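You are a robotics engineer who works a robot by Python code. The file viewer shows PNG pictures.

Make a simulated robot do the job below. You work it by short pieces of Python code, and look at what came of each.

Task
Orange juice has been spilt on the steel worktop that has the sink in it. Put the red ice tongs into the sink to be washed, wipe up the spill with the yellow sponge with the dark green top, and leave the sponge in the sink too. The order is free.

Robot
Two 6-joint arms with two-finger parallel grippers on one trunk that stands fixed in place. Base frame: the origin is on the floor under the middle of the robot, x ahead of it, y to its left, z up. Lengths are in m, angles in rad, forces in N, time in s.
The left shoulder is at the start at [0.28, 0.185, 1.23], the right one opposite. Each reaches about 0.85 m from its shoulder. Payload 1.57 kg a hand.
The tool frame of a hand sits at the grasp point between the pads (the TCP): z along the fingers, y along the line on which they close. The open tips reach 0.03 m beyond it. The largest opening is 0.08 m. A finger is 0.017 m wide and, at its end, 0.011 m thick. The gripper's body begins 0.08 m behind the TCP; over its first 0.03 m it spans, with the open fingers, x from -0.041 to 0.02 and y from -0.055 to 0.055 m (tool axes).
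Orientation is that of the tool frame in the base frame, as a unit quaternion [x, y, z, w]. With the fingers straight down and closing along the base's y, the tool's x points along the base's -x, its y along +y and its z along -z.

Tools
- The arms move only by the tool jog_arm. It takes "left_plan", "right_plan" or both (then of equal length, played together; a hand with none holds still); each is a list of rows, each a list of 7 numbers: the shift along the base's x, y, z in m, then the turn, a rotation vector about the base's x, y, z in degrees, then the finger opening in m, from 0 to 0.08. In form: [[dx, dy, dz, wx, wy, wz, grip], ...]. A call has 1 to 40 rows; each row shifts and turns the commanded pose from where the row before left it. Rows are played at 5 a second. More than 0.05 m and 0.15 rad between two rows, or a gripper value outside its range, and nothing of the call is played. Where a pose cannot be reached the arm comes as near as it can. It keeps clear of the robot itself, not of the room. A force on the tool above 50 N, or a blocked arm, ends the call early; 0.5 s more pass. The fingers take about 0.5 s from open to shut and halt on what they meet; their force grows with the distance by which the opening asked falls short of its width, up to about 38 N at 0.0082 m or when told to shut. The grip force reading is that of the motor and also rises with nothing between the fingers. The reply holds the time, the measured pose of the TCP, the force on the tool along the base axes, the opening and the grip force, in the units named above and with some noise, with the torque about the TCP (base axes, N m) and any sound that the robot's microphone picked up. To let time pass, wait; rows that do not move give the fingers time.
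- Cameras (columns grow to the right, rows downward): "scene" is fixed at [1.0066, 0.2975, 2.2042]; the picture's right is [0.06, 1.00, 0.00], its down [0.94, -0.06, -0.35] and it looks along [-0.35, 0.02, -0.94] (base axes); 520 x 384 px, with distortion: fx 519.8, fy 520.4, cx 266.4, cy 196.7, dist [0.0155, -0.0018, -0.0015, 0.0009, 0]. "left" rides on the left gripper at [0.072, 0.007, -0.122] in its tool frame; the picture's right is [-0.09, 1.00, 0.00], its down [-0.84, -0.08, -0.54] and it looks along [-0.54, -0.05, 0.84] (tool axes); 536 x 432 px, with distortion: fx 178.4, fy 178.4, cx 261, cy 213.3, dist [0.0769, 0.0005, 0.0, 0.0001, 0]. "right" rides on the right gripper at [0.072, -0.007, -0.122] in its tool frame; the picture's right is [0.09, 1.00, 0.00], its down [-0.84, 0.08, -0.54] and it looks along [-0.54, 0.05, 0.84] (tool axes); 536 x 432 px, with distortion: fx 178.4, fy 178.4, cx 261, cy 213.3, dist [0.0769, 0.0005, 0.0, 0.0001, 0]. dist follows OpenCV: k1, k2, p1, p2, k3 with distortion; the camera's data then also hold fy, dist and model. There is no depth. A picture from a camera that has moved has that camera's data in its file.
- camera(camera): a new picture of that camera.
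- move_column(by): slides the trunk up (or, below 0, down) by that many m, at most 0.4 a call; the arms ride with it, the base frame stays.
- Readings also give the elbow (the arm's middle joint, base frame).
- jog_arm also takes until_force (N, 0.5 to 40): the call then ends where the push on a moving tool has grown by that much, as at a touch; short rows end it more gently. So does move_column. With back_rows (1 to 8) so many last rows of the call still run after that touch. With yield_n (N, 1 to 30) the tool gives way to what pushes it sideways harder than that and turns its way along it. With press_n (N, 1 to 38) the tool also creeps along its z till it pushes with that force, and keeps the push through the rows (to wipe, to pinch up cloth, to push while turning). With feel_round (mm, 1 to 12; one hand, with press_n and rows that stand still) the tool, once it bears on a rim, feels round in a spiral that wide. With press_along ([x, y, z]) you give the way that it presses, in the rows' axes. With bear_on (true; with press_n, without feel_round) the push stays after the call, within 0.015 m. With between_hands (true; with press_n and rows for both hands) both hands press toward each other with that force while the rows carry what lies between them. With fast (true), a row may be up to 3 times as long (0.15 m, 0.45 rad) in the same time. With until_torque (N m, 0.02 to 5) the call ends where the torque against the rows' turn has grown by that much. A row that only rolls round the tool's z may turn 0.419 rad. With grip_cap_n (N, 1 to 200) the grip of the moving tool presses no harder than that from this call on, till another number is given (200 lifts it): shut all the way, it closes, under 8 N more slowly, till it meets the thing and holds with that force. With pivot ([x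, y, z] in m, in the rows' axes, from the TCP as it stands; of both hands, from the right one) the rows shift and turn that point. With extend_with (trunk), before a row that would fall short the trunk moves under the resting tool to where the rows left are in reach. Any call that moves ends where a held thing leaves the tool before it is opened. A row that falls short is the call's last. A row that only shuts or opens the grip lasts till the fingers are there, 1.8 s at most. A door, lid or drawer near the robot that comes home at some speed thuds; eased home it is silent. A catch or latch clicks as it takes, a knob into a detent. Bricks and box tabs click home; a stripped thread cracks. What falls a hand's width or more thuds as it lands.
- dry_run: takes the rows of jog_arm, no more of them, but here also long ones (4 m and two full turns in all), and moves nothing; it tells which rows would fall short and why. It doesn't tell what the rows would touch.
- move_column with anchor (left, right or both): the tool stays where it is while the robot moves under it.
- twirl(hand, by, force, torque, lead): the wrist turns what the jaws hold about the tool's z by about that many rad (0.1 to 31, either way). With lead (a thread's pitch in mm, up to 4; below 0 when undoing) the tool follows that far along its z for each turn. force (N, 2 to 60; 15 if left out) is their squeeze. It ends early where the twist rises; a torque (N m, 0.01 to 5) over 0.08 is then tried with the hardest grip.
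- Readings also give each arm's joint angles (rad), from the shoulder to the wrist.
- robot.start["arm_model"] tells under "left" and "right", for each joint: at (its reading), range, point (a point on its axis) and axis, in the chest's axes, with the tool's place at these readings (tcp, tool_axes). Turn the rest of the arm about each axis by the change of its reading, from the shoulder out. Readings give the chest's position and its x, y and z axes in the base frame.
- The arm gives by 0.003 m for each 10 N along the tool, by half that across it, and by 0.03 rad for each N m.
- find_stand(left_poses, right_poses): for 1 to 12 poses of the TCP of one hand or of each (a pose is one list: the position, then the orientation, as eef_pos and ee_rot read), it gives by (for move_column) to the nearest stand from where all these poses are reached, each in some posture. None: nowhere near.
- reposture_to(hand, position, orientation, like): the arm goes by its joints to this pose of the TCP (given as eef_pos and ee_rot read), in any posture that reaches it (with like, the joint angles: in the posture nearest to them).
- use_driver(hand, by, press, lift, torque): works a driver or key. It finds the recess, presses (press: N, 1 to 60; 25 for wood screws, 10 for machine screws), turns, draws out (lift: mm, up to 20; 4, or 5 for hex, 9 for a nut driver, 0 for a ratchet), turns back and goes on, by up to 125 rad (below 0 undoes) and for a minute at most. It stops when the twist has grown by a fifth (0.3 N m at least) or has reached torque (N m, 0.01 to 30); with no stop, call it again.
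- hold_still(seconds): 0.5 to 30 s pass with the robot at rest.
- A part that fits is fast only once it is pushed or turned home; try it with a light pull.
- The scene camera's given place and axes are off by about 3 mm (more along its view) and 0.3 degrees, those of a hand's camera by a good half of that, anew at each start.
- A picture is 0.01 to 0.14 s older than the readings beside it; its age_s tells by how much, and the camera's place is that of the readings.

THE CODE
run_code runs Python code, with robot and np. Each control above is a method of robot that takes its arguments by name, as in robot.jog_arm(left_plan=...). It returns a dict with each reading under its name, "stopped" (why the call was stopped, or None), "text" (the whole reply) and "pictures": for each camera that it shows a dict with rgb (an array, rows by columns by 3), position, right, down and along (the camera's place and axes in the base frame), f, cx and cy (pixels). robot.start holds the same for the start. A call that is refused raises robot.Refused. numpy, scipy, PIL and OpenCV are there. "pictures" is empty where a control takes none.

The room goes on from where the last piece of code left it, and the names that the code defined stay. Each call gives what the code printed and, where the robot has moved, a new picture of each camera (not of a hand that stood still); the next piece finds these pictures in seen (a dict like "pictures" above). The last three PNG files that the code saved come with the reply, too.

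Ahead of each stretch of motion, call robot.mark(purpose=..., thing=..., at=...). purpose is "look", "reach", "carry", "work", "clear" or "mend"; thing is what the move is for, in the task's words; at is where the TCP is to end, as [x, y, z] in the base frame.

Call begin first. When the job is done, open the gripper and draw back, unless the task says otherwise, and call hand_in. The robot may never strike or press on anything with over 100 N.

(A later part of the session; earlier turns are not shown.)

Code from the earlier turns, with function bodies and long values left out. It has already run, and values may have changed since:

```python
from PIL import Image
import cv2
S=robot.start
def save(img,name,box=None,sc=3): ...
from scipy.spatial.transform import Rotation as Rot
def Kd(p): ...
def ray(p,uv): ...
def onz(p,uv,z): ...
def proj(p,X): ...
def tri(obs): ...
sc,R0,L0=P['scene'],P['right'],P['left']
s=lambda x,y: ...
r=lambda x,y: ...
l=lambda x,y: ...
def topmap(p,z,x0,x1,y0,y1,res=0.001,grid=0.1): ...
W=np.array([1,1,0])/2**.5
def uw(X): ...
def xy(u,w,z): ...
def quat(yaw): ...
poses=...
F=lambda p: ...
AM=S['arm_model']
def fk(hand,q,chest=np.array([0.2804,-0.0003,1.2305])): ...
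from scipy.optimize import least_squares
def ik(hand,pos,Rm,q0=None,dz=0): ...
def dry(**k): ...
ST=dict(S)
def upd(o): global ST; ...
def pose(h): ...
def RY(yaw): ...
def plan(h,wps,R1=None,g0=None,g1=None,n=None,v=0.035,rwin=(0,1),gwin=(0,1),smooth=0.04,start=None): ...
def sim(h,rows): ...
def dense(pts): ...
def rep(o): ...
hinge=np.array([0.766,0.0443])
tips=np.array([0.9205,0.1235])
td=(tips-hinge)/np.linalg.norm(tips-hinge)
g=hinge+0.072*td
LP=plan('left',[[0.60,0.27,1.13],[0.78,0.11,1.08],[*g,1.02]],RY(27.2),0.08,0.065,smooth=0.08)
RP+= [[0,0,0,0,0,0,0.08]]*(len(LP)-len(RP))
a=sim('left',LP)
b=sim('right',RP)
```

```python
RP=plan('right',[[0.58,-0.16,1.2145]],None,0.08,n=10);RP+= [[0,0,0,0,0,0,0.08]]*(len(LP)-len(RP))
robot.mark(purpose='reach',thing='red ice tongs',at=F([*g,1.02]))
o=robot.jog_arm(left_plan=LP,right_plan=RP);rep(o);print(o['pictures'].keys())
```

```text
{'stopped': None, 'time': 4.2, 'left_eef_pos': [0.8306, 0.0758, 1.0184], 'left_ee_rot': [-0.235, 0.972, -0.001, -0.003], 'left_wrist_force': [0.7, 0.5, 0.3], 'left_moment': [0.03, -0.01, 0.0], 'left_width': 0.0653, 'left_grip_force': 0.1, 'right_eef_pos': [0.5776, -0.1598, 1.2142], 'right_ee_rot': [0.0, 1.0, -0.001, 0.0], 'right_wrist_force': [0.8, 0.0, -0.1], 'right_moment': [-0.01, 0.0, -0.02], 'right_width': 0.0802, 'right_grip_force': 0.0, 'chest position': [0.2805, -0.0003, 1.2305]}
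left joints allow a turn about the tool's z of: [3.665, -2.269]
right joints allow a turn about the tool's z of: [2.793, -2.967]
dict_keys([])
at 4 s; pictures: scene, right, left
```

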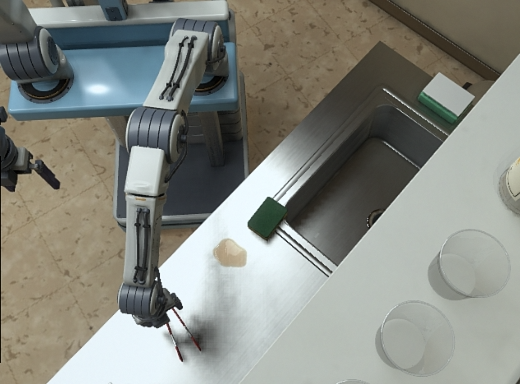

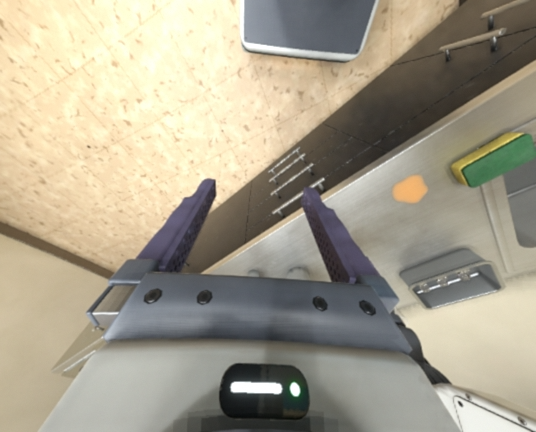

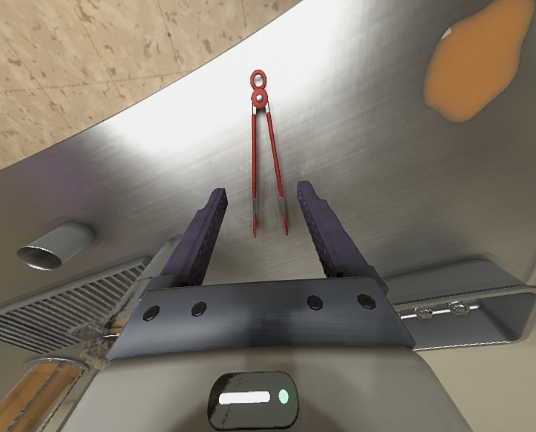

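```python
L1=seen['left'];R1=seen['right'];sc1=seen['scene']
save(L1['rgb'],'l.png',(200,55,340,255),sc=6)
# spill outline in each view, find the plane where they agree
def spillmask(p,z,box=(0.60,0.75,0.15,0.29),res=0.0005):
    im=topmap(p,z,*box,res,grid=0).astype(float)
    return im
def cen(p,z,thr):
    im=spillmask(p,z);m=((im[...,0]-im[...,2])>thr)&(im[...,0]>im[...,1]+2)
    n,lab,st,c=cv2.connectedComponentsWithStats(m.astype('u1'));i=1+st[1:,4].argmax()
    return np.array([0.60+c[i][1]*.0005,0.15+c[i][0]*.0005]),st[i,4]*.25
for z in (0.90,0.905,0.91,0.915):
    print(z,[cen(p,z,t) for p,t in((sc1,20),(R0,45),(R1,45),(L1,45))])
ims=[topmap(p,0.908,0.52,0.76,0.14,0.40,0.0005,0.05) for p in (sc1,R0,R1,L1)]
Image.fromarray(np.vstack([np.hstack(ims[:2]),np.hstack(ims[2:])])).save('m.png')
```

```text
0.9 [(array([0.6738, 0.2223]), np.float64(4192.0)), (array([0.6803, 0.2253]), np.float64(4884.5)), (array([0.6814, 0.23  ]), np.float64(5098.25)), (array([0.6745, 0.2345]), np.float64(4967.75))]
0.905 [(array([0.6751, 0.2226]), np.float64(4154.0)), (array([0.6786, 0.2235]), np.float64(4777.25)), (array([0.6793, 0.2254]), np.float64(4983.25)), (array([0.6763, 0.2306]), np.float64(4764.25))]
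0.91 [(array([0.6764, 0.2229]), np.float64(4123.75)), (array([0.6769, 0.2216]), np.float64(4659.25)), (array([0.6773, 0.2209]), np.float64(4867.25)), (array([0.6782, 0.2268]), np.float64(4568.25))]
0.915 [(array([0.6777, 0.2231]), np.float64(4095.75)), (array([0.6752, 0.2199]), np.float64(4550.75)), (array([0.6753, 0.2163]), np.float64(4755.0)), (array([0.68 , 0.223]), np.float64(4370.75))]
at 4 s; pictures: l.png, m.png
```

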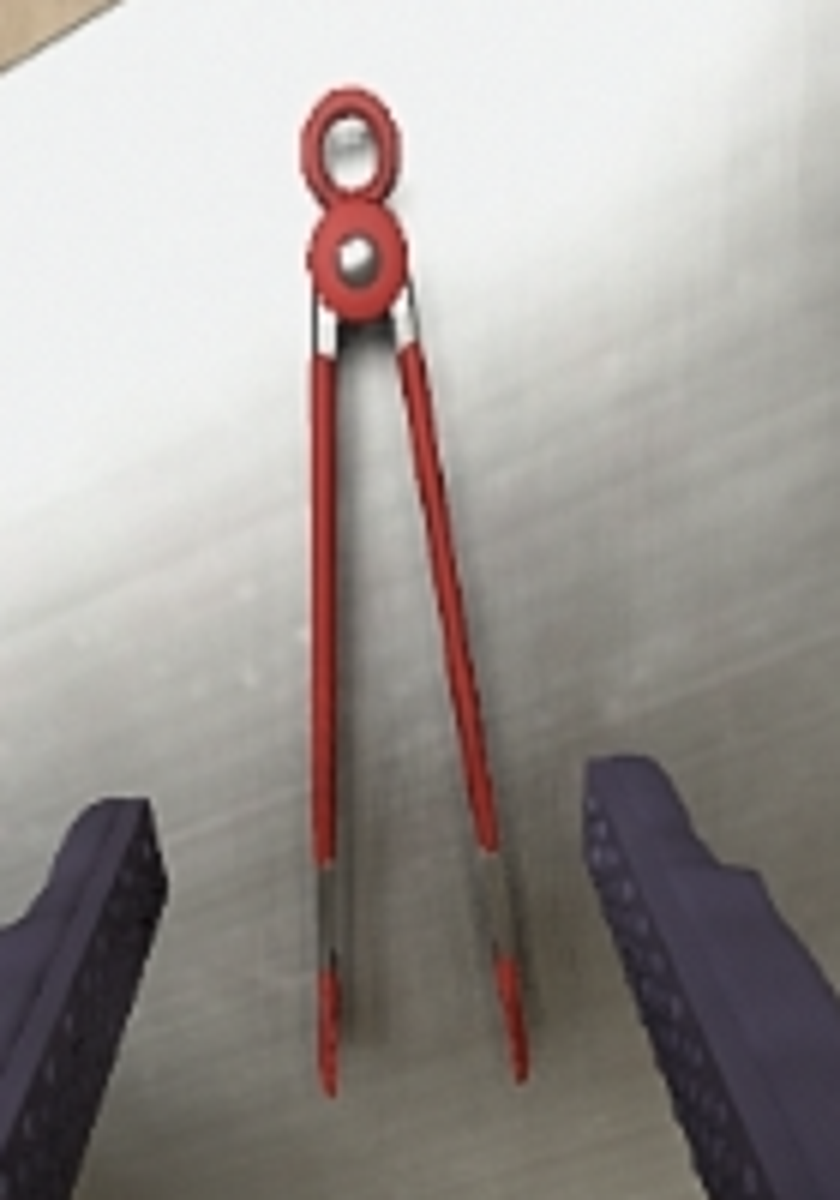

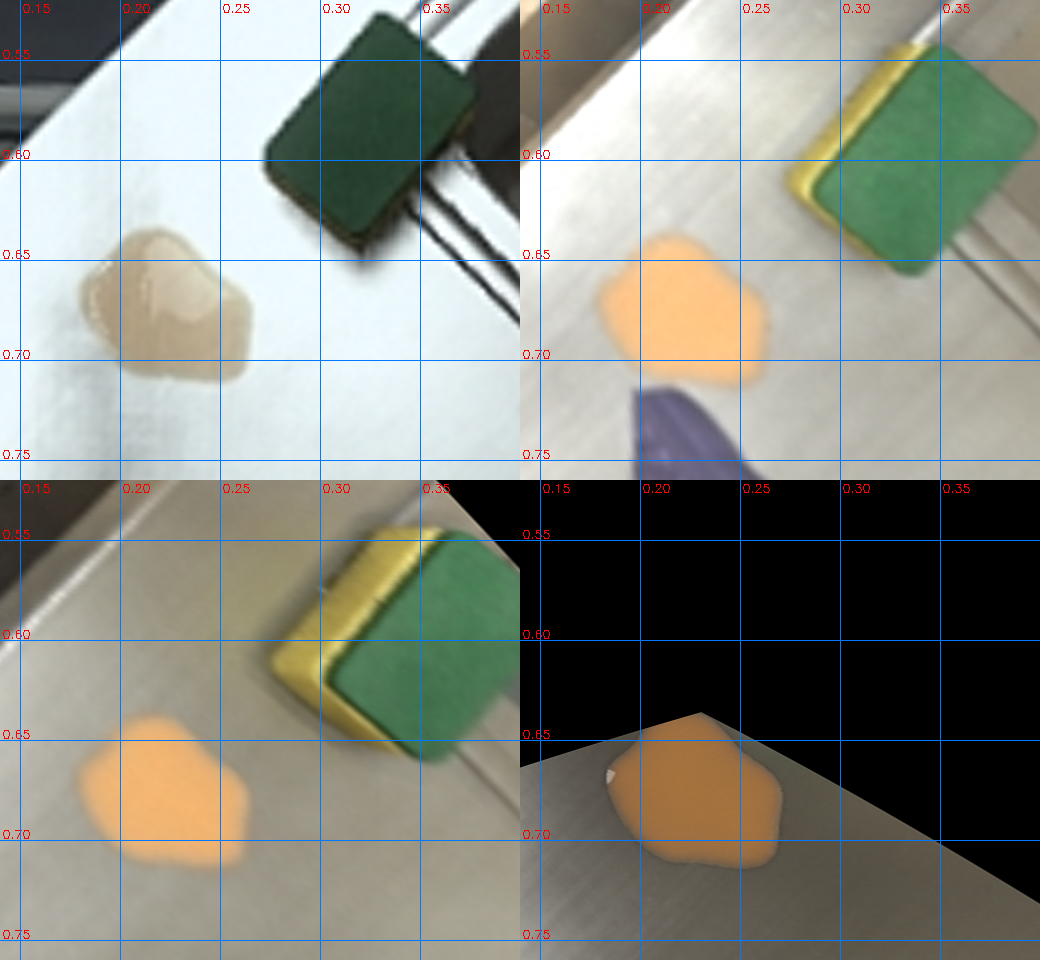

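```python
l1=lambda x,y:(L1,(200+x/6-.5,55+y/6-.5))
r2=lambda x,y:(R0,(215+x/12-.5,175+y/12-.5))
s2=lambda x,y:(sc,(130+x/6-.5,170+y/6-.5))
res={}
for nme,ob in dict(ring=[l1(351,150),r2(322,273),s2(153,699)],hinge=[l1(357,258),r2(345,355),s2(162,722)],t1=[l1(330,1098),r2(541,913),s2(316,1150)],t2=[l1(523,1085),r2(715,868),s2(425,1085)],
   e1=[l1(324,866),r2(466,725),s2(248,985)],e2=[l1(488,853),r2(608,680),s2(329,935)]).items():
    X,e=tri(ob);res[nme]=X;p,Rr=pose('left');print(nme,X,e,'tool',Rr.inv().apply(X-p), 'Lonly',Rr.inv().apply(onz(*ob[0],0.925)-p))
p,Rr=pose('left')
print(proj(L1,[p+Rr.apply([x,y,0.03]) for x in(0.0085,-0.0085) for y in (-0.0326,0.0326)]), l1(148,800)[1],l1(590,760)[1])
```

```text
ring [0.7519 0.0387 0.9251] [array([-1.6, -3.3]), array([0.4, 0.3]), array([0.5, 0.4])] tool [0.0864 0.003  0.0939] Lonly [0.0839 0.0042 0.0939]
hinge [0.7641 0.045  0.9384] [array([-1.3, -3. ]), array([0.4, 0.4]), array([0.4, 0.4])] tool [0.0727 0.003  0.0804] Lonly [0.0703 0.0038 0.0938]
t1 [0.9322 0.1035 0.93  ] [array([-0.9, -1.5]), array([0.9, 0.6]), array([-0.4,  0. ])] tool [-0.1036 -0.0217  0.0877] Lonly [-0.1109 -0.0214  0.0927]
t2 [0.9102 0.1465 0.9314] [array([-1.4, -1. ]), array([1. , 0.4]), array([-0.4, -0.1])] tool [-0.1036  0.0265  0.0864] Lonly [-0.1111  0.0293  0.0927]
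e1 [0.8686 0.0784 0.9331] [array([-0.8, -1.6]), array([0.5, 0.6]), array([0.1, 0.1])] tool [-0.0356 -0.015   0.0851] Lonly [-0.0423 -0.015   0.0931]
e2 [0.8515 0.1107 0.9338] [array([-0.3, -1.8]), array([0.3, 0.7]), array([0.1, 0.2])] tool [-0.0351  0.0215  0.0844] Lonly [-0.0425  0.0225  0.0931]
[[225.7437 184.3994]
 [296.7775 178.1761]
 [229.2838 200.5263]
 [296.4338 194.9761]] (224.16666666666666, 187.83333333333334) (297.8333333333333, 181.16666666666669)
at 4 s; pictures: none, as the robot has not moved
```

```python
p,Rr=pose('left');gt=p+Rr.apply([0,0.0028,0]);gt[2]=0.945
robot.mark(purpose='reach',thing='red ice tongs',at=F(gt))
rows=plan('left',[gt],RY(27.2),0.065,0.052,n=6)
o=robot.jog_arm(left_plan=rows);rep(o)
if o['stopped'] is None and abs(o['left_wrist_force'][2])<4:
    o=robot.jog_arm(left_plan=[[0,0,0,0,0,0,0.0]],grip_cap_n=18);rep(o)
```

```text
{'stopped': None, 'time': 6.0, 'left_eef_pos': [0.8275, 0.0791, 0.946], 'left_ee_rot': [-0.236, 0.972, 0.001, 0.003], 'left_wrist_force': [0.9, 0.1, -0.3], 'left_moment': [0.02, 0.01, -0.03], 'left_width': 0.0524, 'left_grip_force': 0.1, 'right_eef_pos': [0.5776, -0.1598, 1.2142], 'right_ee_rot': [0.0, 1.0, -0.001, 0.0], 'right_wrist_force': [0.1, -0.2, 0.3], 'right_moment': [-0.01, 0.0, -0.01], 'right_width': 0.0802, 'right_grip_force': 0.0, 'chest position': [0.2804, -0.0003, 1.2305]}
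left joints allow a turn about the tool's z of: [3.665, -2.269]
{'stopped': None, 'time': 9.3, 'left_eef_pos': [0.828, 0.0789, 0.946], 'left_ee_rot': [-0.236, 0.972, 0.001, 0.002], 'left_wrist_force': [-0.3, -0.2, 0.4], 'left_mean force': [-0.15, 0.0, 0.07], 'left_moment': [-0.01, 0.0, 0.02], 'left_width': 0.013, 'left_grip_force': 16.3, 'right_eef_pos': [0.5776, -0.1598, 1.2142], 'right_ee_rot': [0.0, 1.0, -0.001, 0.0], 'right_wrist_force': [-0.6, -0.1, -0.1], 'right_mean force': [0.04, -0.01, -0.02], 'right_moment': [-0.02, -0.03, 0.01], 'right_width': 0.0802, 'right_grip_force': 0.1, 'chest position': [0.2805, -0.0003, 1.2304]}
left joints allow a turn about the tool's z of: [3.665, -2.269]
at 9 s; pictures: scene, left
```

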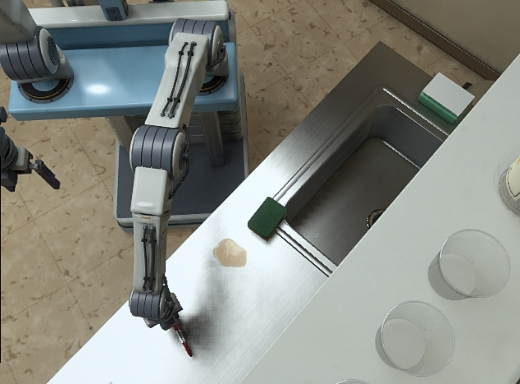

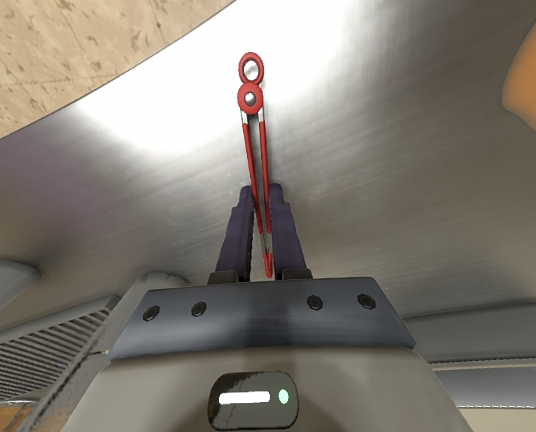

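```python
p,Rr=pose('left');print(uw(p))
tg=xy(0.16,0.795,0.955)
rows=plan('left',[p+[0,0,0.085],xy(-0.15,0.71,1.04),xy(0.16,0.78,1.03),tg],RY(58),0.0,v=0.04,smooth=0.07,rwin=(0.08,0.9))
a=sim('left',rows);print(len(rows),max(x[1] for x in a),max((dense(x[2])@W).max() for x in a),np.abs(rows).max(0))
dry(left_plan=rows)
robot.mark(purpose='carry',thing='red ice tongs',at=F(xy(0.16,0.795,0.768)))
o=robot.jog_arm(left_plan=rows);rep(o)
```

```text
[-0.5297  0.6413  0.946 ]
23 7.44084931375182e-10 0.7950863873882174 [0.0227 0.0336 0.0368 0.0124 0.0085 1.7831 0.    ]
every row is in reach
{'stopped': 'stopped in row 8 (left hand): the held thing left the tool; the commanded pose is now the measured one', 'time': 11.3, 'left_eef_pos': [0.749, 0.1956, 1.0365], 'left_ee_rot': [-0.29, 0.957, 0.001, 0.005], 'left_wrist_force': [-0.3, 0.3, -0.4], 'left_moment': [0.05, 0.05, 0.0], 'left_width': 0.0013, 'left_grip_force': 0.1, 'right_eef_pos': [0.5778, -0.1603, 1.2139], 'right_ee_rot': [0.0, 1.0, -0.001, 0.0], 'right_wrist_force': [0.5, 0.0, 0.2], 'right_moment': [0.0, 0.01, 0.03], 'right_width': 0.0802, 'right_grip_force': 0.1, 'chest position': [0.2805, -0.0005, 1.2304]}
left joints allow a turn about the tool's z of: [3.491, -2.443]
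heard: thud
stopped in row 8 (left hand): the held thing left the tool; the commanded pose is now the measured one
at 11 s; pictures: scene, left
```

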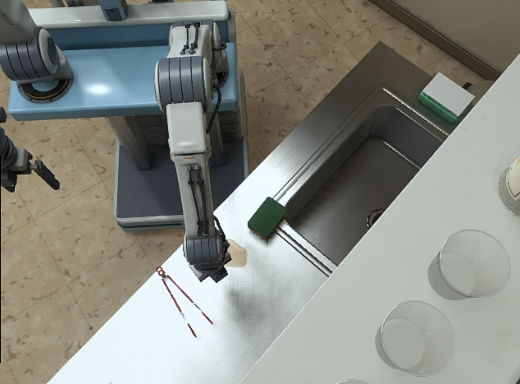

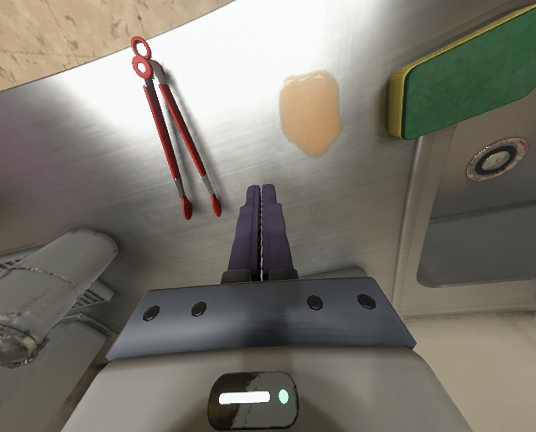

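```python
L3=seen['left'];sc3=seen['scene']
R3=robot.camera(camera='right')['pictures']['right']
save(L3['rgb'],'l.png',(110,25,300,235),sc=6)
save(sc3['rgb'],'s.png',(135,250,245,350),sc=10)
save(R3['rgb'],'r.png',(280,150,460,300),sc=6)
print(o['text'])
```

```text
time: 11.3
left_eef_pos: [0.749, 0.1956, 1.0365]
left_ee_rot: [-0.29, 0.957, 0.001, 0.005]
left_wrist_force: [-0.3, 0.3, -0.4]
left_moment: [0.05, 0.05, 0.0]
left_width: 0.0013
left_grip_force: 0.1
left_joint angles: [0.024, 0.723, 0.0, 1.679, -0.005, 0.731, 0.569]
left_elbow: [0.5251, 0.19, 1.4516]
right_eef_pos: [0.5778, -0.1603, 1.2139]
right_ee_rot: [0.0, 1.0, -0.001, 0.0]
right_wrist_force: [0.5, 0.0, 0.2]
right_moment: [0.0, 0.01, 0.03]
right_width: 0.0802
right_grip_force: 0.1
right_joint angles: [-0.082, -0.012, 0.0, 2.124, 0.0, 1.03, 0.082]
right_elbow: [0.313, -0.1829, 1.5612]
left joints allow a turn about the tool's z of: [3.491, -2.443]
trunk travel left (down, up): [-0.825, 0.165]
chest position: [0.2805, -0.0005, 1.2304]
chest axes: [[1.0, -0.0002, -0.0002], [0.0002, 1.0, 0.0001], [0.0002, -0.0001, 1.0]]
heard: thud
stopped in row 8 (left hand): the held thing left the tool; the commanded pose is now the measured one
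at 11 s; pictures: l.png, s.png, r.png
```

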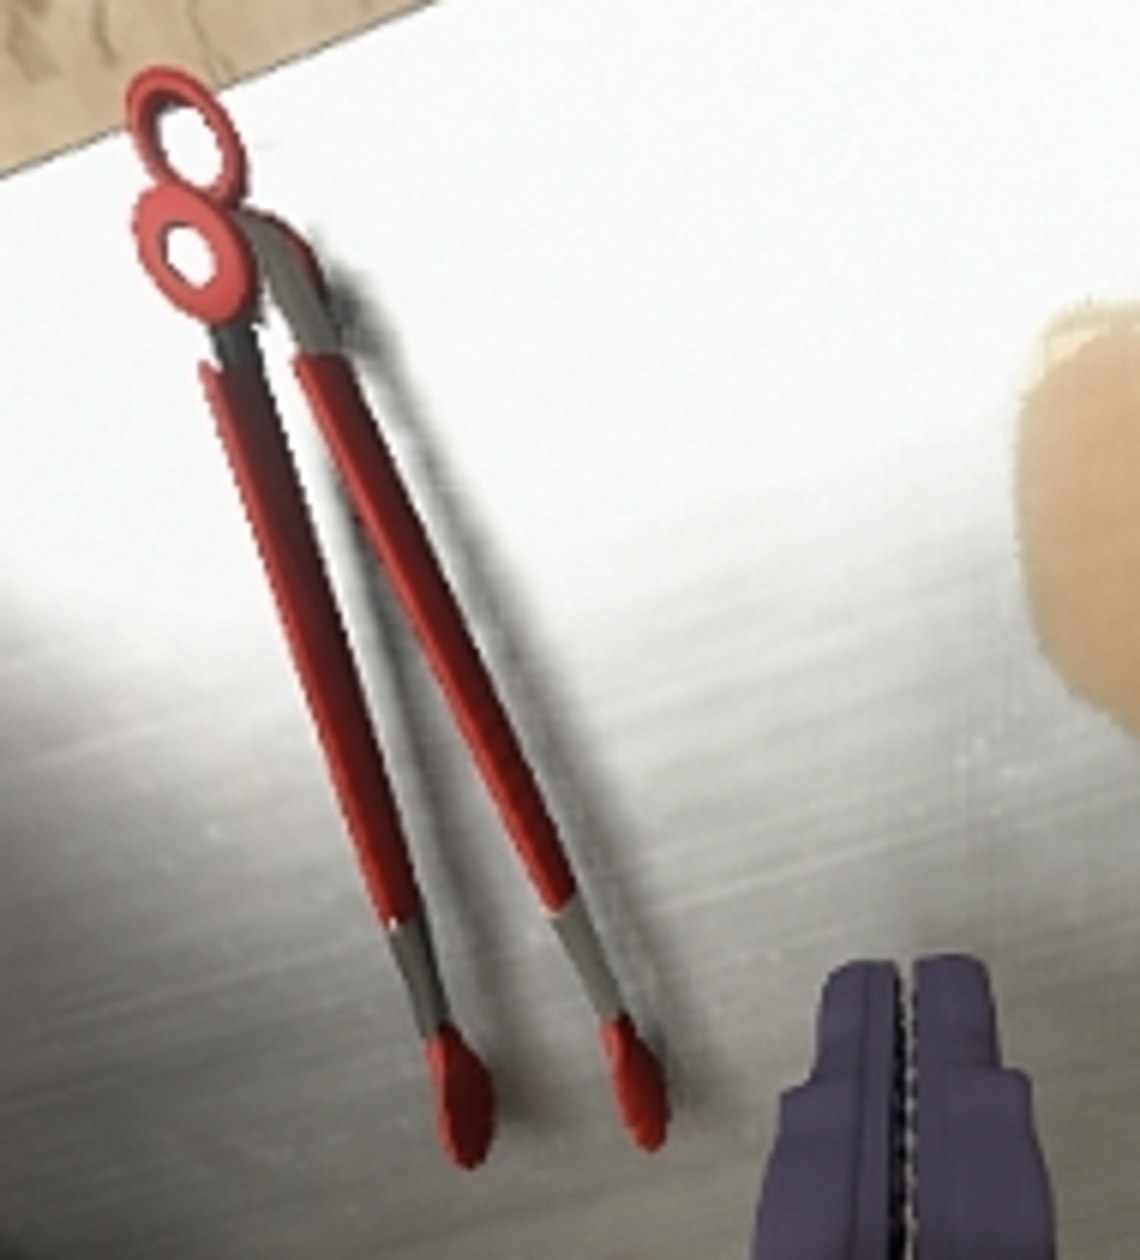

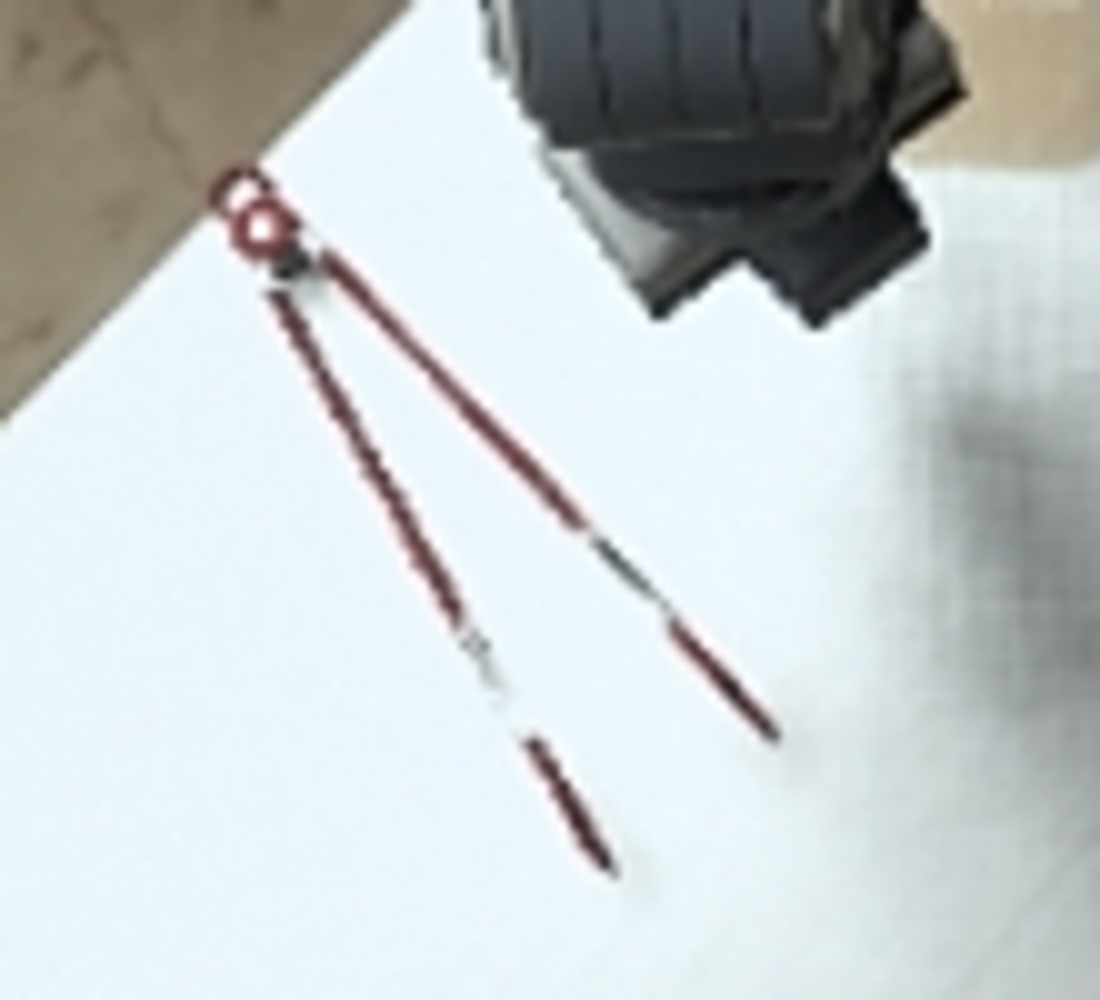

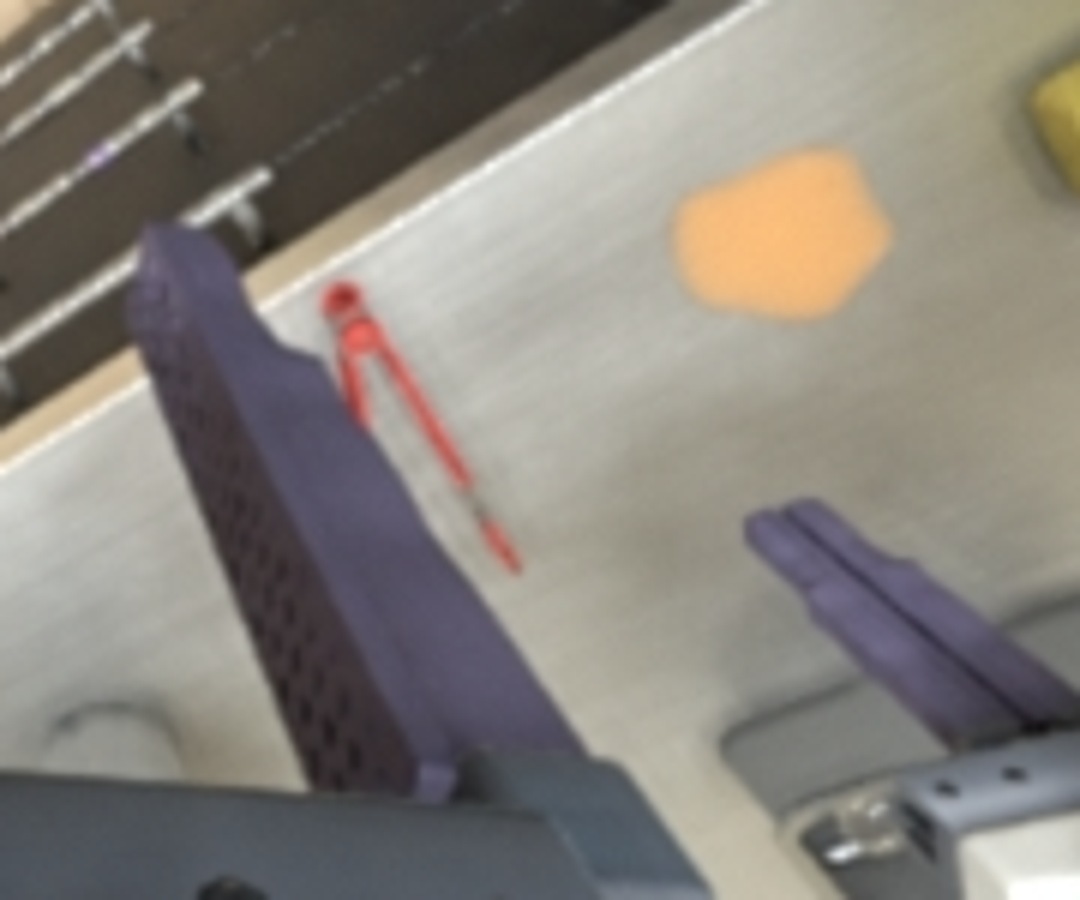

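```python
l3=lambda x,y:(L3,(110+x/6-.5,25+y/6-.5))
r3=lambda x,y:(R3,(280+x/6-.5,150+y/6-.5))
s3=lambda x,y:(sc3,(135+x/10-.5,250+y/10-.5))
res={}
for nme,ob in dict(ring=[l3(187,140),r3(342,299),s3(242,196)],hinge=[l3(188,254),r3(358,336),s3(261,229)],t1=[l3(470,1168),s3(614,875)],t2=[l3(653,1150),r3(517,572),s3(778,742)],
   e1top=[l3(388,925),s3(458,622)],e2top=[l3(548,913),r3(470,485),s3(582,527)],b1top=[l3(203,366),s3(277,293)],b2top=[l3(297,358),s3(326,255)]).items():
    X,e=tri(ob);res[nme]=X;print(nme,X,e)
def zat(ob,X):
    o_,v=ray(*ob);t=((X[:2]-o_[:2])@v[:2])/(v[:2]@v[:2]);return o_+t*v
print('e1 bottom',zat(l3(420,918),res['e1top']),'e2 bottom',zat(l3(577,900),res['e2top']),'b2 bottom',zat(l3(348,352),res['b2top']),'b1',zat(l3(265,365),res['b1top']))
print('hinge bottom',zat(l3(285,270),res['hinge']))
p,Rr=pose('left')
X,e=tri([l3(905,957),r3(778,506)]);print('tip',X,e,Rr.inv().apply(X-p))
for z in (0.02,0.025,0.03):
  for x in (0.0085,0.005,0): print(z,x,(proj(L3,p+Rr.apply([x,0,z]))[0]+.5-[110,25])*6,(proj(R3,p+Rr.apply([x,0,z]))[0]+.5-[280,150])*6)
```

```text
ring [0.7105 0.0478 0.9218] [array([-3.8, -3.9]), array([ 0.3, -0.3]), array([1. , 0.8])]
hinge [0.7221 0.0546 0.9332] [array([-3.6, -4.2]), array([ 0.4, -0.2]), array([0.9, 1. ])]
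t1 [0.8794 0.1392 0.9302] [array([-1.3, -0.4]), array([ 0.8, -0.1])]
t2 [0.8516 0.1779 0.9284] [array([-1.1, -1.3]), array([0.6, 0.3]), array([0.5, 0.4])]
e1top [0.8192 0.1049 0.9353] [array([-3. , -1.4]), array([1.5, 0.1])]
e2top [0.7991 0.1334 0.9319] [array([-2.2, -3. ]), array([0.7, 0.5]), array([1.1, 0.7])]
b1top [0.7365 0.0581 0.9311] [array([-2.3, -2.5]), array([0.8, 0.4])]
b2top [0.7277 0.0704 0.9306] [array([-2.5, -2.8]), array([0.9, 0.4])]
e1 bottom [0.8216 0.1113 0.9228] e2 bottom [0.8005 0.1408 0.9223] b2 bottom [0.7281 0.0706 0.9057] b1 [0.7374 0.0586 0.9069]
hinge bottom [0.7235 0.0552 0.8959]
tip [0.7475 0.197  0.9985] [array([-0.4,  0.4]), array([ 0.2, -0.2])] [0.0009 0.0021 0.038 ]
0.02 0.0085 [882.2417 962.5499] [805.9967 523.4616]
0.02 0.005 [884.7984 984.8903] [807.1259 530.0243]
0.02 0 [ 888.3387 1015.8316] [808.7323 539.3164]
0.025 0.0085 [882.9209 948.6154] [795.7389 514.6838]
0.025 0.005 [885.4037 970.5529] [796.8868 521.2044]
0.025 0 [ 888.8441 1000.9561] [798.5198 530.4375]
0.03 0.0085 [883.5647 935.3907] [785.7236 506.1034]
0.03 0.005 [885.9777 956.9385] [786.8892 512.5822]
0.03 0 [889.3238 986.8203] [788.5471 521.7569]
at 11 s; pictures: none, as the robot has not moved
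```

```python
c=robot.camera(camera='left');print([k for k in c.keys()]);L3b=c['pictures']['left'];print(L3b['position'],L3['position'])
if 'left_eef_pos' in c: upd(c)
def pose_from_cam(p):
    Rc=np.array([p['right'],p['down'],p['along']]).T
    R0c=np.array([L0['right'],L0['down'],L0['along']]).T
    Rt0=Rot.from_quat(S['left_ee_rot']);Rt=Rot.from_matrix(Rc@R0c.T)*Rt0
    return p['position']-Rt.apply(Rt0.inv().apply(L0['position']-np.array(S['left_eef_pos']))),Rt
pp,RR=pose_from_cam(L3b);print(pp,RR.as_quat(),ST['left_eef_pos'])
h=res['hinge'][:2];t=(res['t1'][:2]+res['t2'][:2])/2;td=(t-h)/np.linalg.norm(t-h);yawT=np.degrees(np.arctan2(td[1],td[0]))
g=h+0.066*td;print(g,yawT)
```

```text
['stopped', 'text', 'taken', 'pictures']
[0.6839 0.1637 1.1581] [0.6839 0.1637 1.1581]
[0.7488 0.1979 1.0369] [-0.2904  0.9569  0.0013  0.0045] [0.749, 0.1956, 1.0365]
[0.7755 0.0934] 35.93145601280555
at 11 s; pictures: none, as the robot has not moved
```

```python
ST['left_eef_pos']=F(pp);ST['left_ee_rot']=F(RR.as_quat())
robot.mark(purpose='mend',thing='red ice tongs',at=F([*g,0.941]))
rows=plan('left',[[*g,1.015],[*g,0.953]],RY(yawT),0.0,0.056,v=0.025,smooth=0.04,gwin=(0,0.3),rwin=(0,0.6))
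o=robot.jog_arm(left_plan=rows);rep(o)
if o['stopped'] is None:
    p,_=pose('left');d=g-p[:2]
    rows=[[d[0],d[1],-0.004,0,0,0,0.056]]+[[0,0,-0.002,0,0,0,0.056]]*7+[[0,0,0.001,0,0,0,0.056]]
    o=robot.jog_arm(left_plan=[F(x) for x in rows],until_force=2.5,back_rows=1);rep(o)
```

```text
{'stopped': None, 'time': 13.6, 'left_eef_pos': [0.7762, 0.0916, 0.9523], 'left_ee_rot': [-0.309, 0.951, -0.001, 0.002], 'left_wrist_force': [0.8, -0.6, 0.9], 'left_moment': [-0.02, -0.02, 0.0], 'left_width': 0.0563, 'left_grip_force': 0.1, 'right_eef_pos': [0.5775, -0.1599, 1.2142], 'right_ee_rot': [0.0, 1.0, -0.001, 0.0], 'right_wrist_force': [0.1, 0.7, 0.4], 'right_moment': [0.01, 0.01, 0.01], 'right_width': 0.0802, 'right_grip_force': 0.0, 'chest position': [0.2804, -0.0003, 1.2305]}
left joints allow a turn about the tool's z of: [3.84, -2.094]
{'stopped': None, 'time': 15.9, 'left_eef_pos': [0.7747, 0.0945, 0.9401], 'left_ee_rot': [-0.309, 0.951, -0.001, 0.002], 'left_wrist_force': [-0.7, 0.2, 0.6], 'left_moment': [0.01, -0.01, -0.02], 'left_width': 0.0563, 'left_grip_force': 0.1, 'right_eef_pos': [0.5776, -0.1598, 1.2142], 'right_ee_rot': [0.0, 1.0, -0.001, 0.0], 'right_wrist_force': [0.4, -1.0, 0.8], 'right_moment': [-0.01, 0.0, -0.01], 'right_width': 0.0802, 'right_grip_force': 0.1, 'chest position': [0.2804, -0.0003, 1.2304]}
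left joints allow a turn about the tool's z of: [3.665, -2.094]
a touch in row 7; it went on from row 9
at 16 s; pictures: scene, left
```

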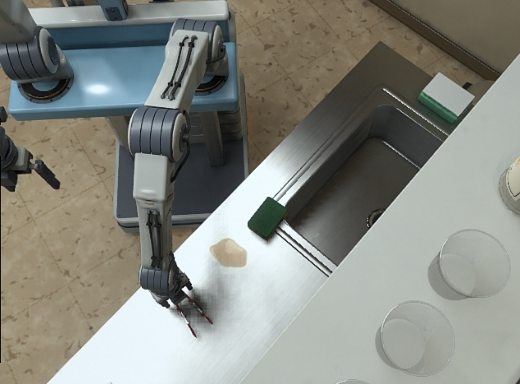

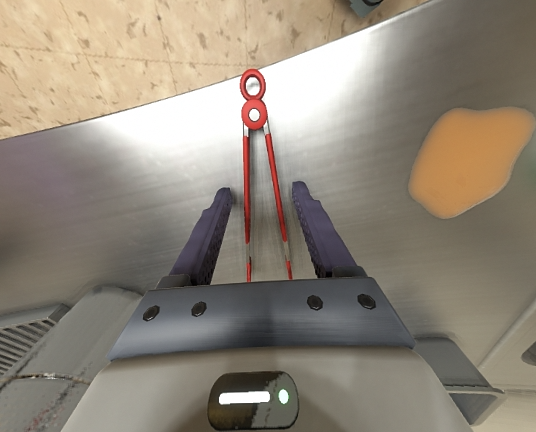

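```python
L4=seen['left']
o=robot.jog_arm(left_plan=[[0,0,0,0,0,0,0.0]],grip_cap_n=30);rep(o)
L5=robot.camera(camera='left')['pictures']['left']
o=robot.jog_arm(left_plan=[[0,0,dz,0,0,0,0.0] for dz in (0.005,0.01,0.01,0.005)]);rep(o)
L6=robot.camera(camera='left')['pictures']['left']
Image.fromarray(np.hstack([x['rgb'][50:295,205:315] for x in (L4,L5,L6)])).resize((330*4,245*4),Image.BICUBIC).save('l.png')
R6=robot.camera(camera='right')['pictures']['right'];save(R6['rgb'],'r.png',(300,170,420,280),sc=8)
```

```text
{'stopped': None, 'time': 18.4, 'left_eef_pos': [0.7749, 0.0931, 0.941], 'left_ee_rot': [-0.308, 0.951, 0.0, 0.003], 'left_wrist_force': [1.3, -0.4, 2.6], 'left_mean force': [0.05, 0.13, 0.31], 'left_moment': [0.05, -0.11, -0.04], 'left_width': 0.0129, 'left_grip_force': 25.5, 'right_eef_pos': [0.5775, -0.1598, 1.2143], 'right_ee_rot': [0.0, 1.0, -0.001, 0.0], 'right_wrist_force': [-0.2, 0.4, -0.5], 'right_mean force': [0.15, -0.05, 0.06], 'right_moment': [0.0, 0.0, 0.01], 'right_width': 0.0802, 'right_grip_force': 0.1, 'chest position': [0.2804, -0.0003, 1.2305]}
left joints allow a turn about the tool's z of: [3.665, -2.094]
{'stopped': None, 'time': 19.5, 'left_eef_pos': [0.7744, 0.0939, 0.9701], 'left_ee_rot': [-0.308, 0.951, 0.001, 0.002], 'left_wrist_force': [-0.2, 0.0, 0.0], 'left_moment': [-0.03, 0.02, -0.02], 'left_width': 0.0129, 'left_grip_force': 24.9, 'right_eef_pos': [0.5776, -0.1598, 1.2142], 'right_ee_rot': [0.0, 1.0, -0.001, 0.0], 'right_wrist_force': [0.6, 0.0, 0.0], 'right_moment': [-0.01, 0.05, -0.03], 'right_width': 0.0802, 'right_grip_force': 0.0, 'chest position': [0.2804, -0.0003, 1.2305]}
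left joints allow a turn about the tool's z of: [3.665, -2.094]
at 20 s; pictures: scene, left, l.png, r.png
```

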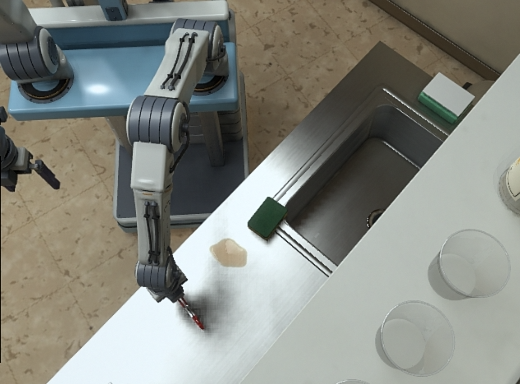

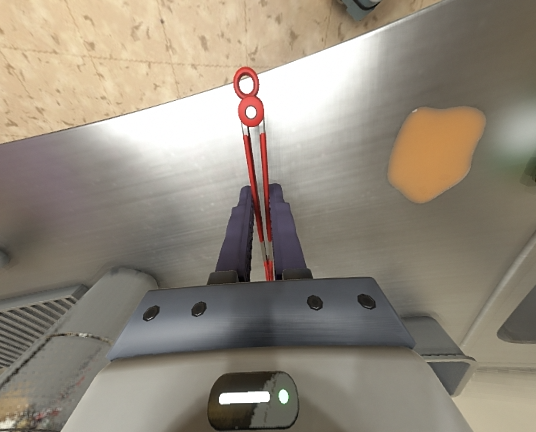

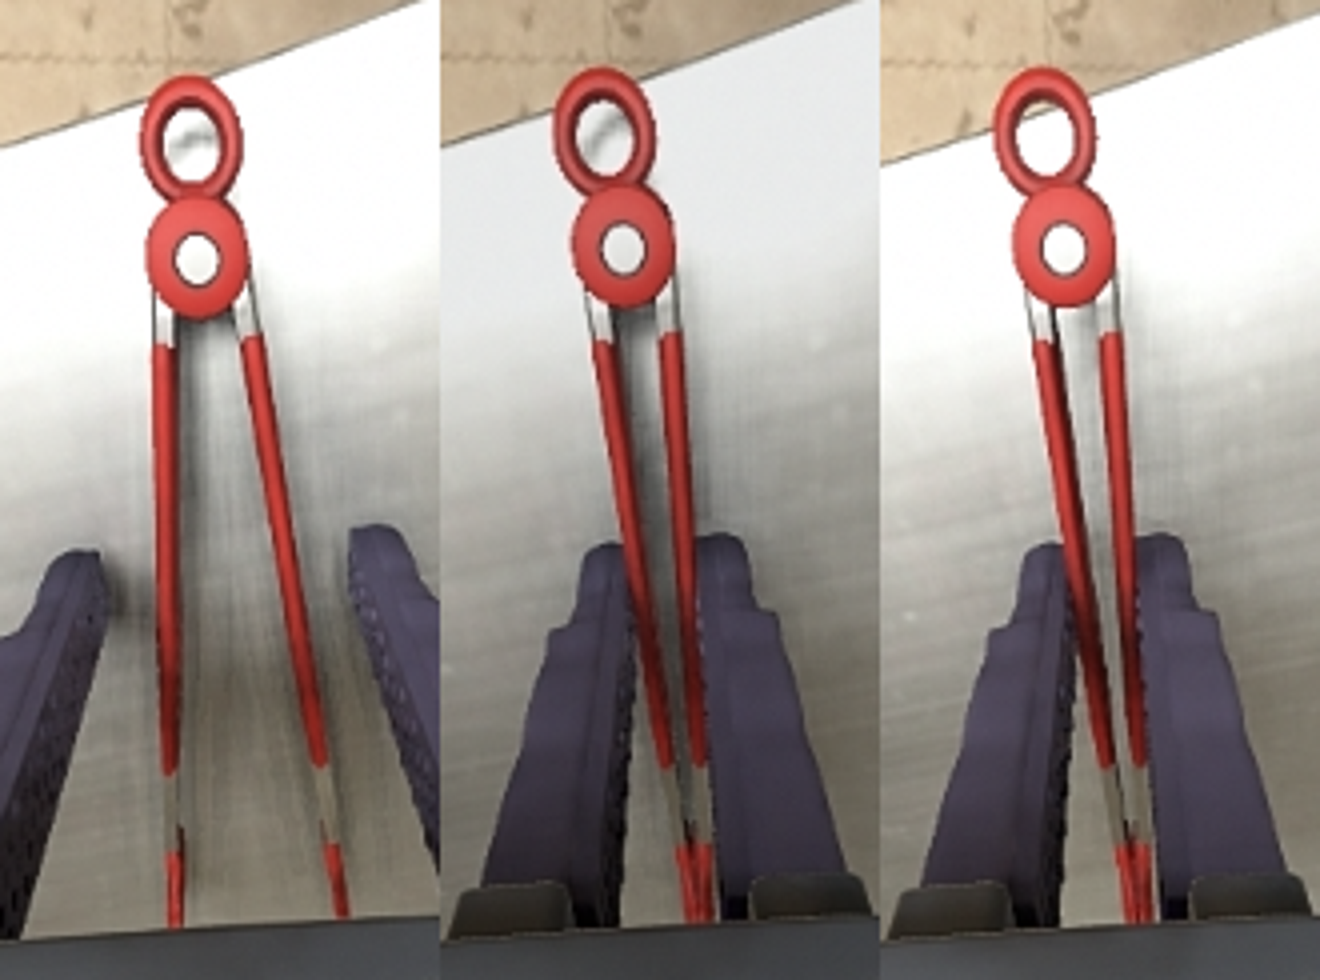

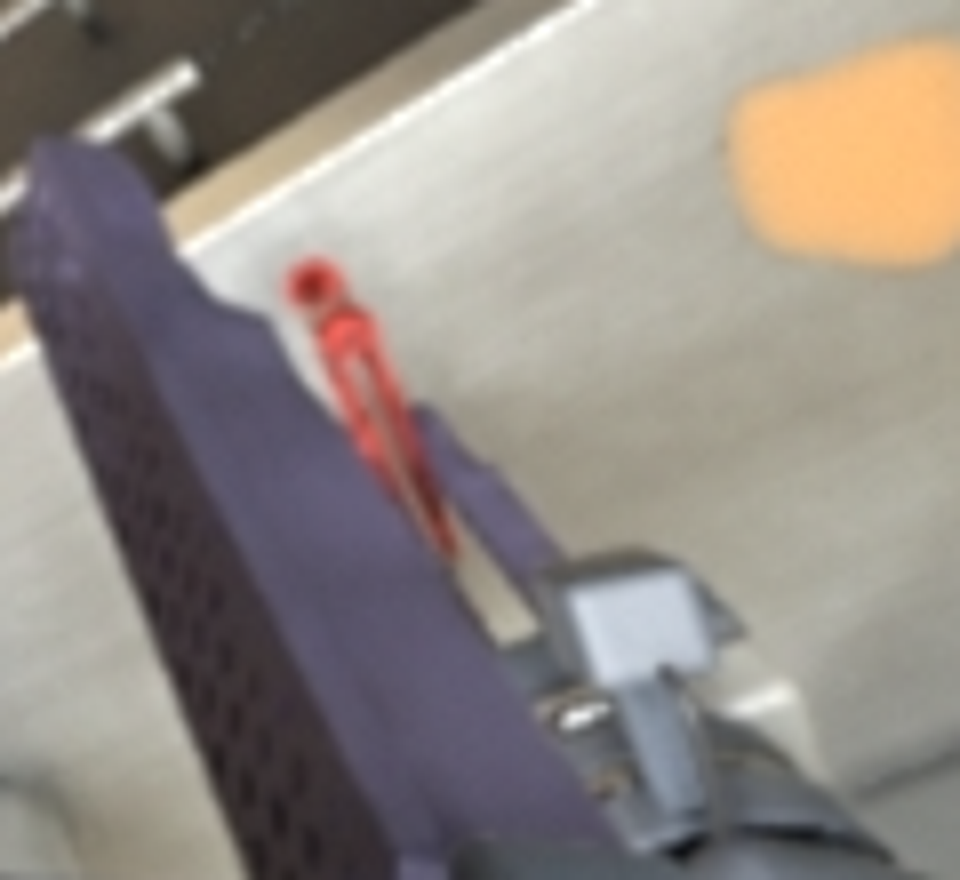

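```python
p,Rr=pose('left');print(uw(p))
tg=xy(0.16,0.795,0.93)
rows=plan('left',[xy(-0.38,0.69,0.995),xy(-0.15,0.73,1.0),xy(0.13,0.785,0.99),tg],RY(58),0.0,v=0.03,smooth=0.06,rwin=(0.05,0.9))
a=sim('left',rows);print(len(rows),max(x[1] for x in a),max((dense(x[2])@W).max() for x in a),np.abs(rows).max(0))
robot.mark(purpose='carry',thing='red ice tongs',at=F(xy(0.16,0.795,0.762)))
o=robot.jog_arm(left_plan=rows);rep(o)
```

```text
[-0.4812  0.614   0.9701]
26 3.841036350238334e-08 0.7950863880812579 [0.017  0.0286 0.0232 0.0104 0.0071 1.0838 0.    ]
{'stopped': None, 'time': 25.1, 'left_eef_pos': [0.449, 0.6752, 0.9289], 'left_ee_rot': [-0.484, 0.875, -0.004, -0.001], 'left_wrist_force': [0.0, -0.6, -0.2], 'left_moment': [-0.03, 0.01, -0.03], 'left_width': 0.0129, 'left_grip_force': 25.1, 'right_eef_pos': [0.5776, -0.1596, 1.2143], 'right_ee_rot': [0.0, 1.0, -0.001, 0.0], 'right_wrist_force': [-0.2, 1.2, -0.7], 'right_moment': [-0.01, 0.01, 0.03], 'right_width': 0.0802, 'right_grip_force': 0.0, 'chest position': [0.2804, -0.0001, 1.2305]}
left joints allow a turn about the tool's z of: [2.793, -3.142]
at 25 s; pictures: scene, left
```

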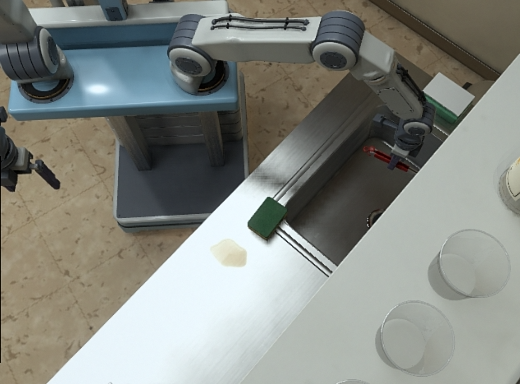

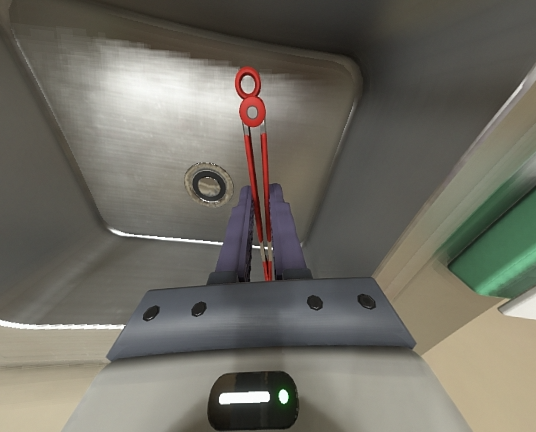

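```python
L7=seen['left']
X,e=tri([r(1170,260),l(671,513),(L7,(208.5,185))]);print(uw(X),e)
for uv in [(355,63),(15,3),(110,231),(300,246),(240,37),(340,150)]: print(uv,uw(onz(L7,uv,X[2])))
im=topmap(L7,X[2],0.2,0.9,0.3,1.0,0.001);Image.fromarray(im).save('m.png')
p,Rr=pose('left')
a=sim('left',[[0,0,-0.17,0,0,0,0]]);print(np.array([uw(x) for x in a[0][2]]))
```

```text
[0.0705 0.8751 0.7337] [array([0.8, 0.5]), array([-0.9, -0.4]), array([0.4, 0.4])]
(355, 63) [0.2687 0.6762 0.7337]
(15, 3) [-0.1253  0.6899  0.7337]
(110, 231) [-0.1382  1.0124  0.7337]
(300, 246) [0.2805 1.0032 0.7337]
(240, 37) [0.1173 0.6704 0.7337]
(340, 150) [0.2923 0.7814 0.7337]
[[-0.0677  0.3287  1.1306]
 [-0.0677  0.3287  1.2306]
 [-0.0242  0.4172  1.2342]
 [ 0.0776  0.6247  1.207 ]
 [ 0.1133  0.6975  1.149 ]
 [ 0.1615  0.7959  0.9839]
 [ 0.1611  0.7956  0.9139]
 [ 0.1599  0.7949  0.7589]]
at 25 s; pictures: m.png
```

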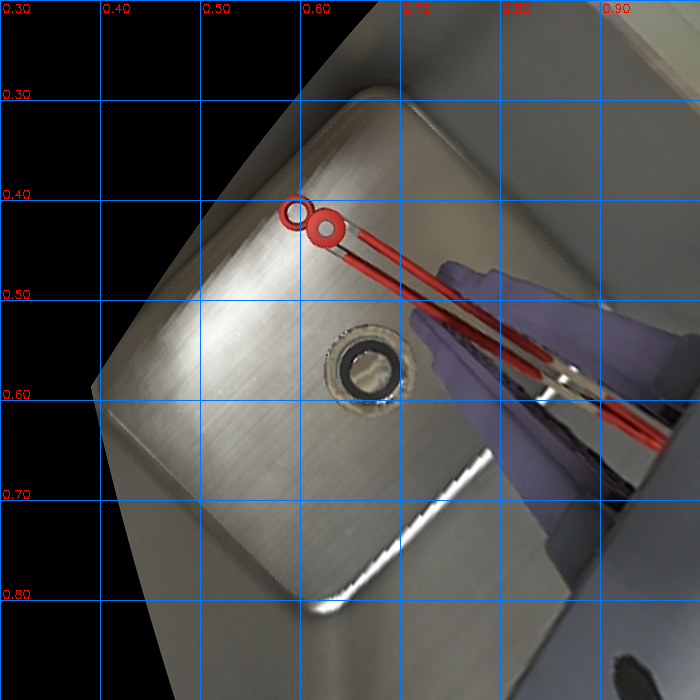

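```python
rows=plan('left',[xy(0.165,0.803,0.777)],None,0.0,v=0.03)
o=robot.jog_arm(left_plan=rows);rep(o)
if o['stopped'] is None:
    rows=[[0,0,-0.003,0,0,0,0.0]]*9+[[0,0,0.001,0,0,0,0.0]]
    o=robot.jog_arm(left_plan=rows,until_force=2.5,back_rows=1);rep(o)
```

```text
{'stopped': None, 'time': 27.1, 'left_eef_pos': [0.4523, 0.685, 0.7792], 'left_ee_rot': [-0.484, 0.875, -0.003, 0.0], 'left_wrist_force': [1.1, 0.6, -0.8], 'left_moment': [-0.04, 0.03, 0.02], 'left_width': 0.0129, 'left_grip_force': 25.6, 'right_eef_pos': [0.5776, -0.1596, 1.2143], 'right_ee_rot': [0.0, 1.0, -0.001, 0.0], 'right_wrist_force': [0.3, -0.5, 0.2], 'right_moment': [-0.01, 0.0, 0.0], 'right_width': 0.0802, 'right_grip_force': 0.0, 'chest position': [0.2804, -0.0001, 1.2305]}
left joints allow a turn about the tool's z of: [2.793, -3.142]
{'stopped': None, 'time': 28.8, 'left_eef_pos': [0.4521, 0.684, 0.7725], 'left_ee_rot': [-0.484, 0.875, -0.004, -0.001], 'left_wrist_force': [0.2, -0.4, -1.5], 'left_moment': [0.0, -0.03, -0.02], 'left_width': 0.0129, 'left_grip_force': 25.3, 'right_eef_pos': [0.5776, -0.1597, 1.2142], 'right_ee_rot': [0.0, 1.0, -0.001, 0.0], 'right_wrist_force': [0.2, 0.8, -0.3], 'right_moment': [0.0, 0.0, -0.01], 'right_width': 0.0802, 'right_grip_force': 0.1, 'chest position': [0.2804, -0.0001, 1.2305]}
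left joints allow a turn about the tool's z of: [2.793, -3.142]
a touch in row 4; it went on from row 10
at 29 s; pictures: scene, left
```

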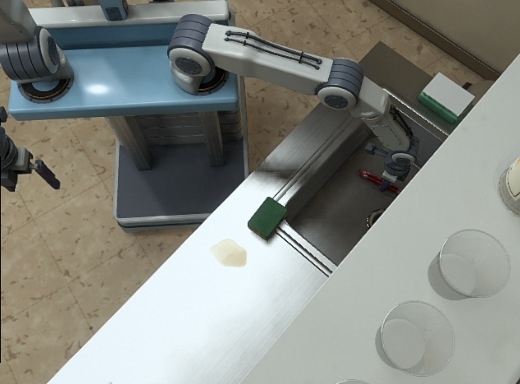

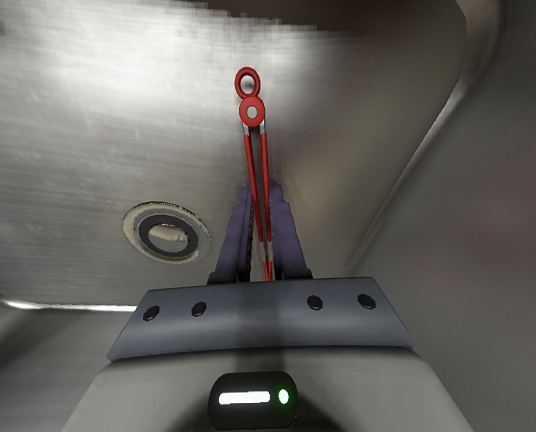

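```python
L8=seen['left']
for z in (0.732,0.741):
    Image.fromarray(np.hstack([topmap(p_,z,0.51,0.63,0.61,0.73,0.00025,0.02) for p_ in (L0,L7,L8)])).save('d%d.png'%(z*1000))
save(L8['rgb'],'l.png',(200,50,330,290),sc=4)
```

```text
at 29 s; pictures: d732.png, d741.png, l.png
```

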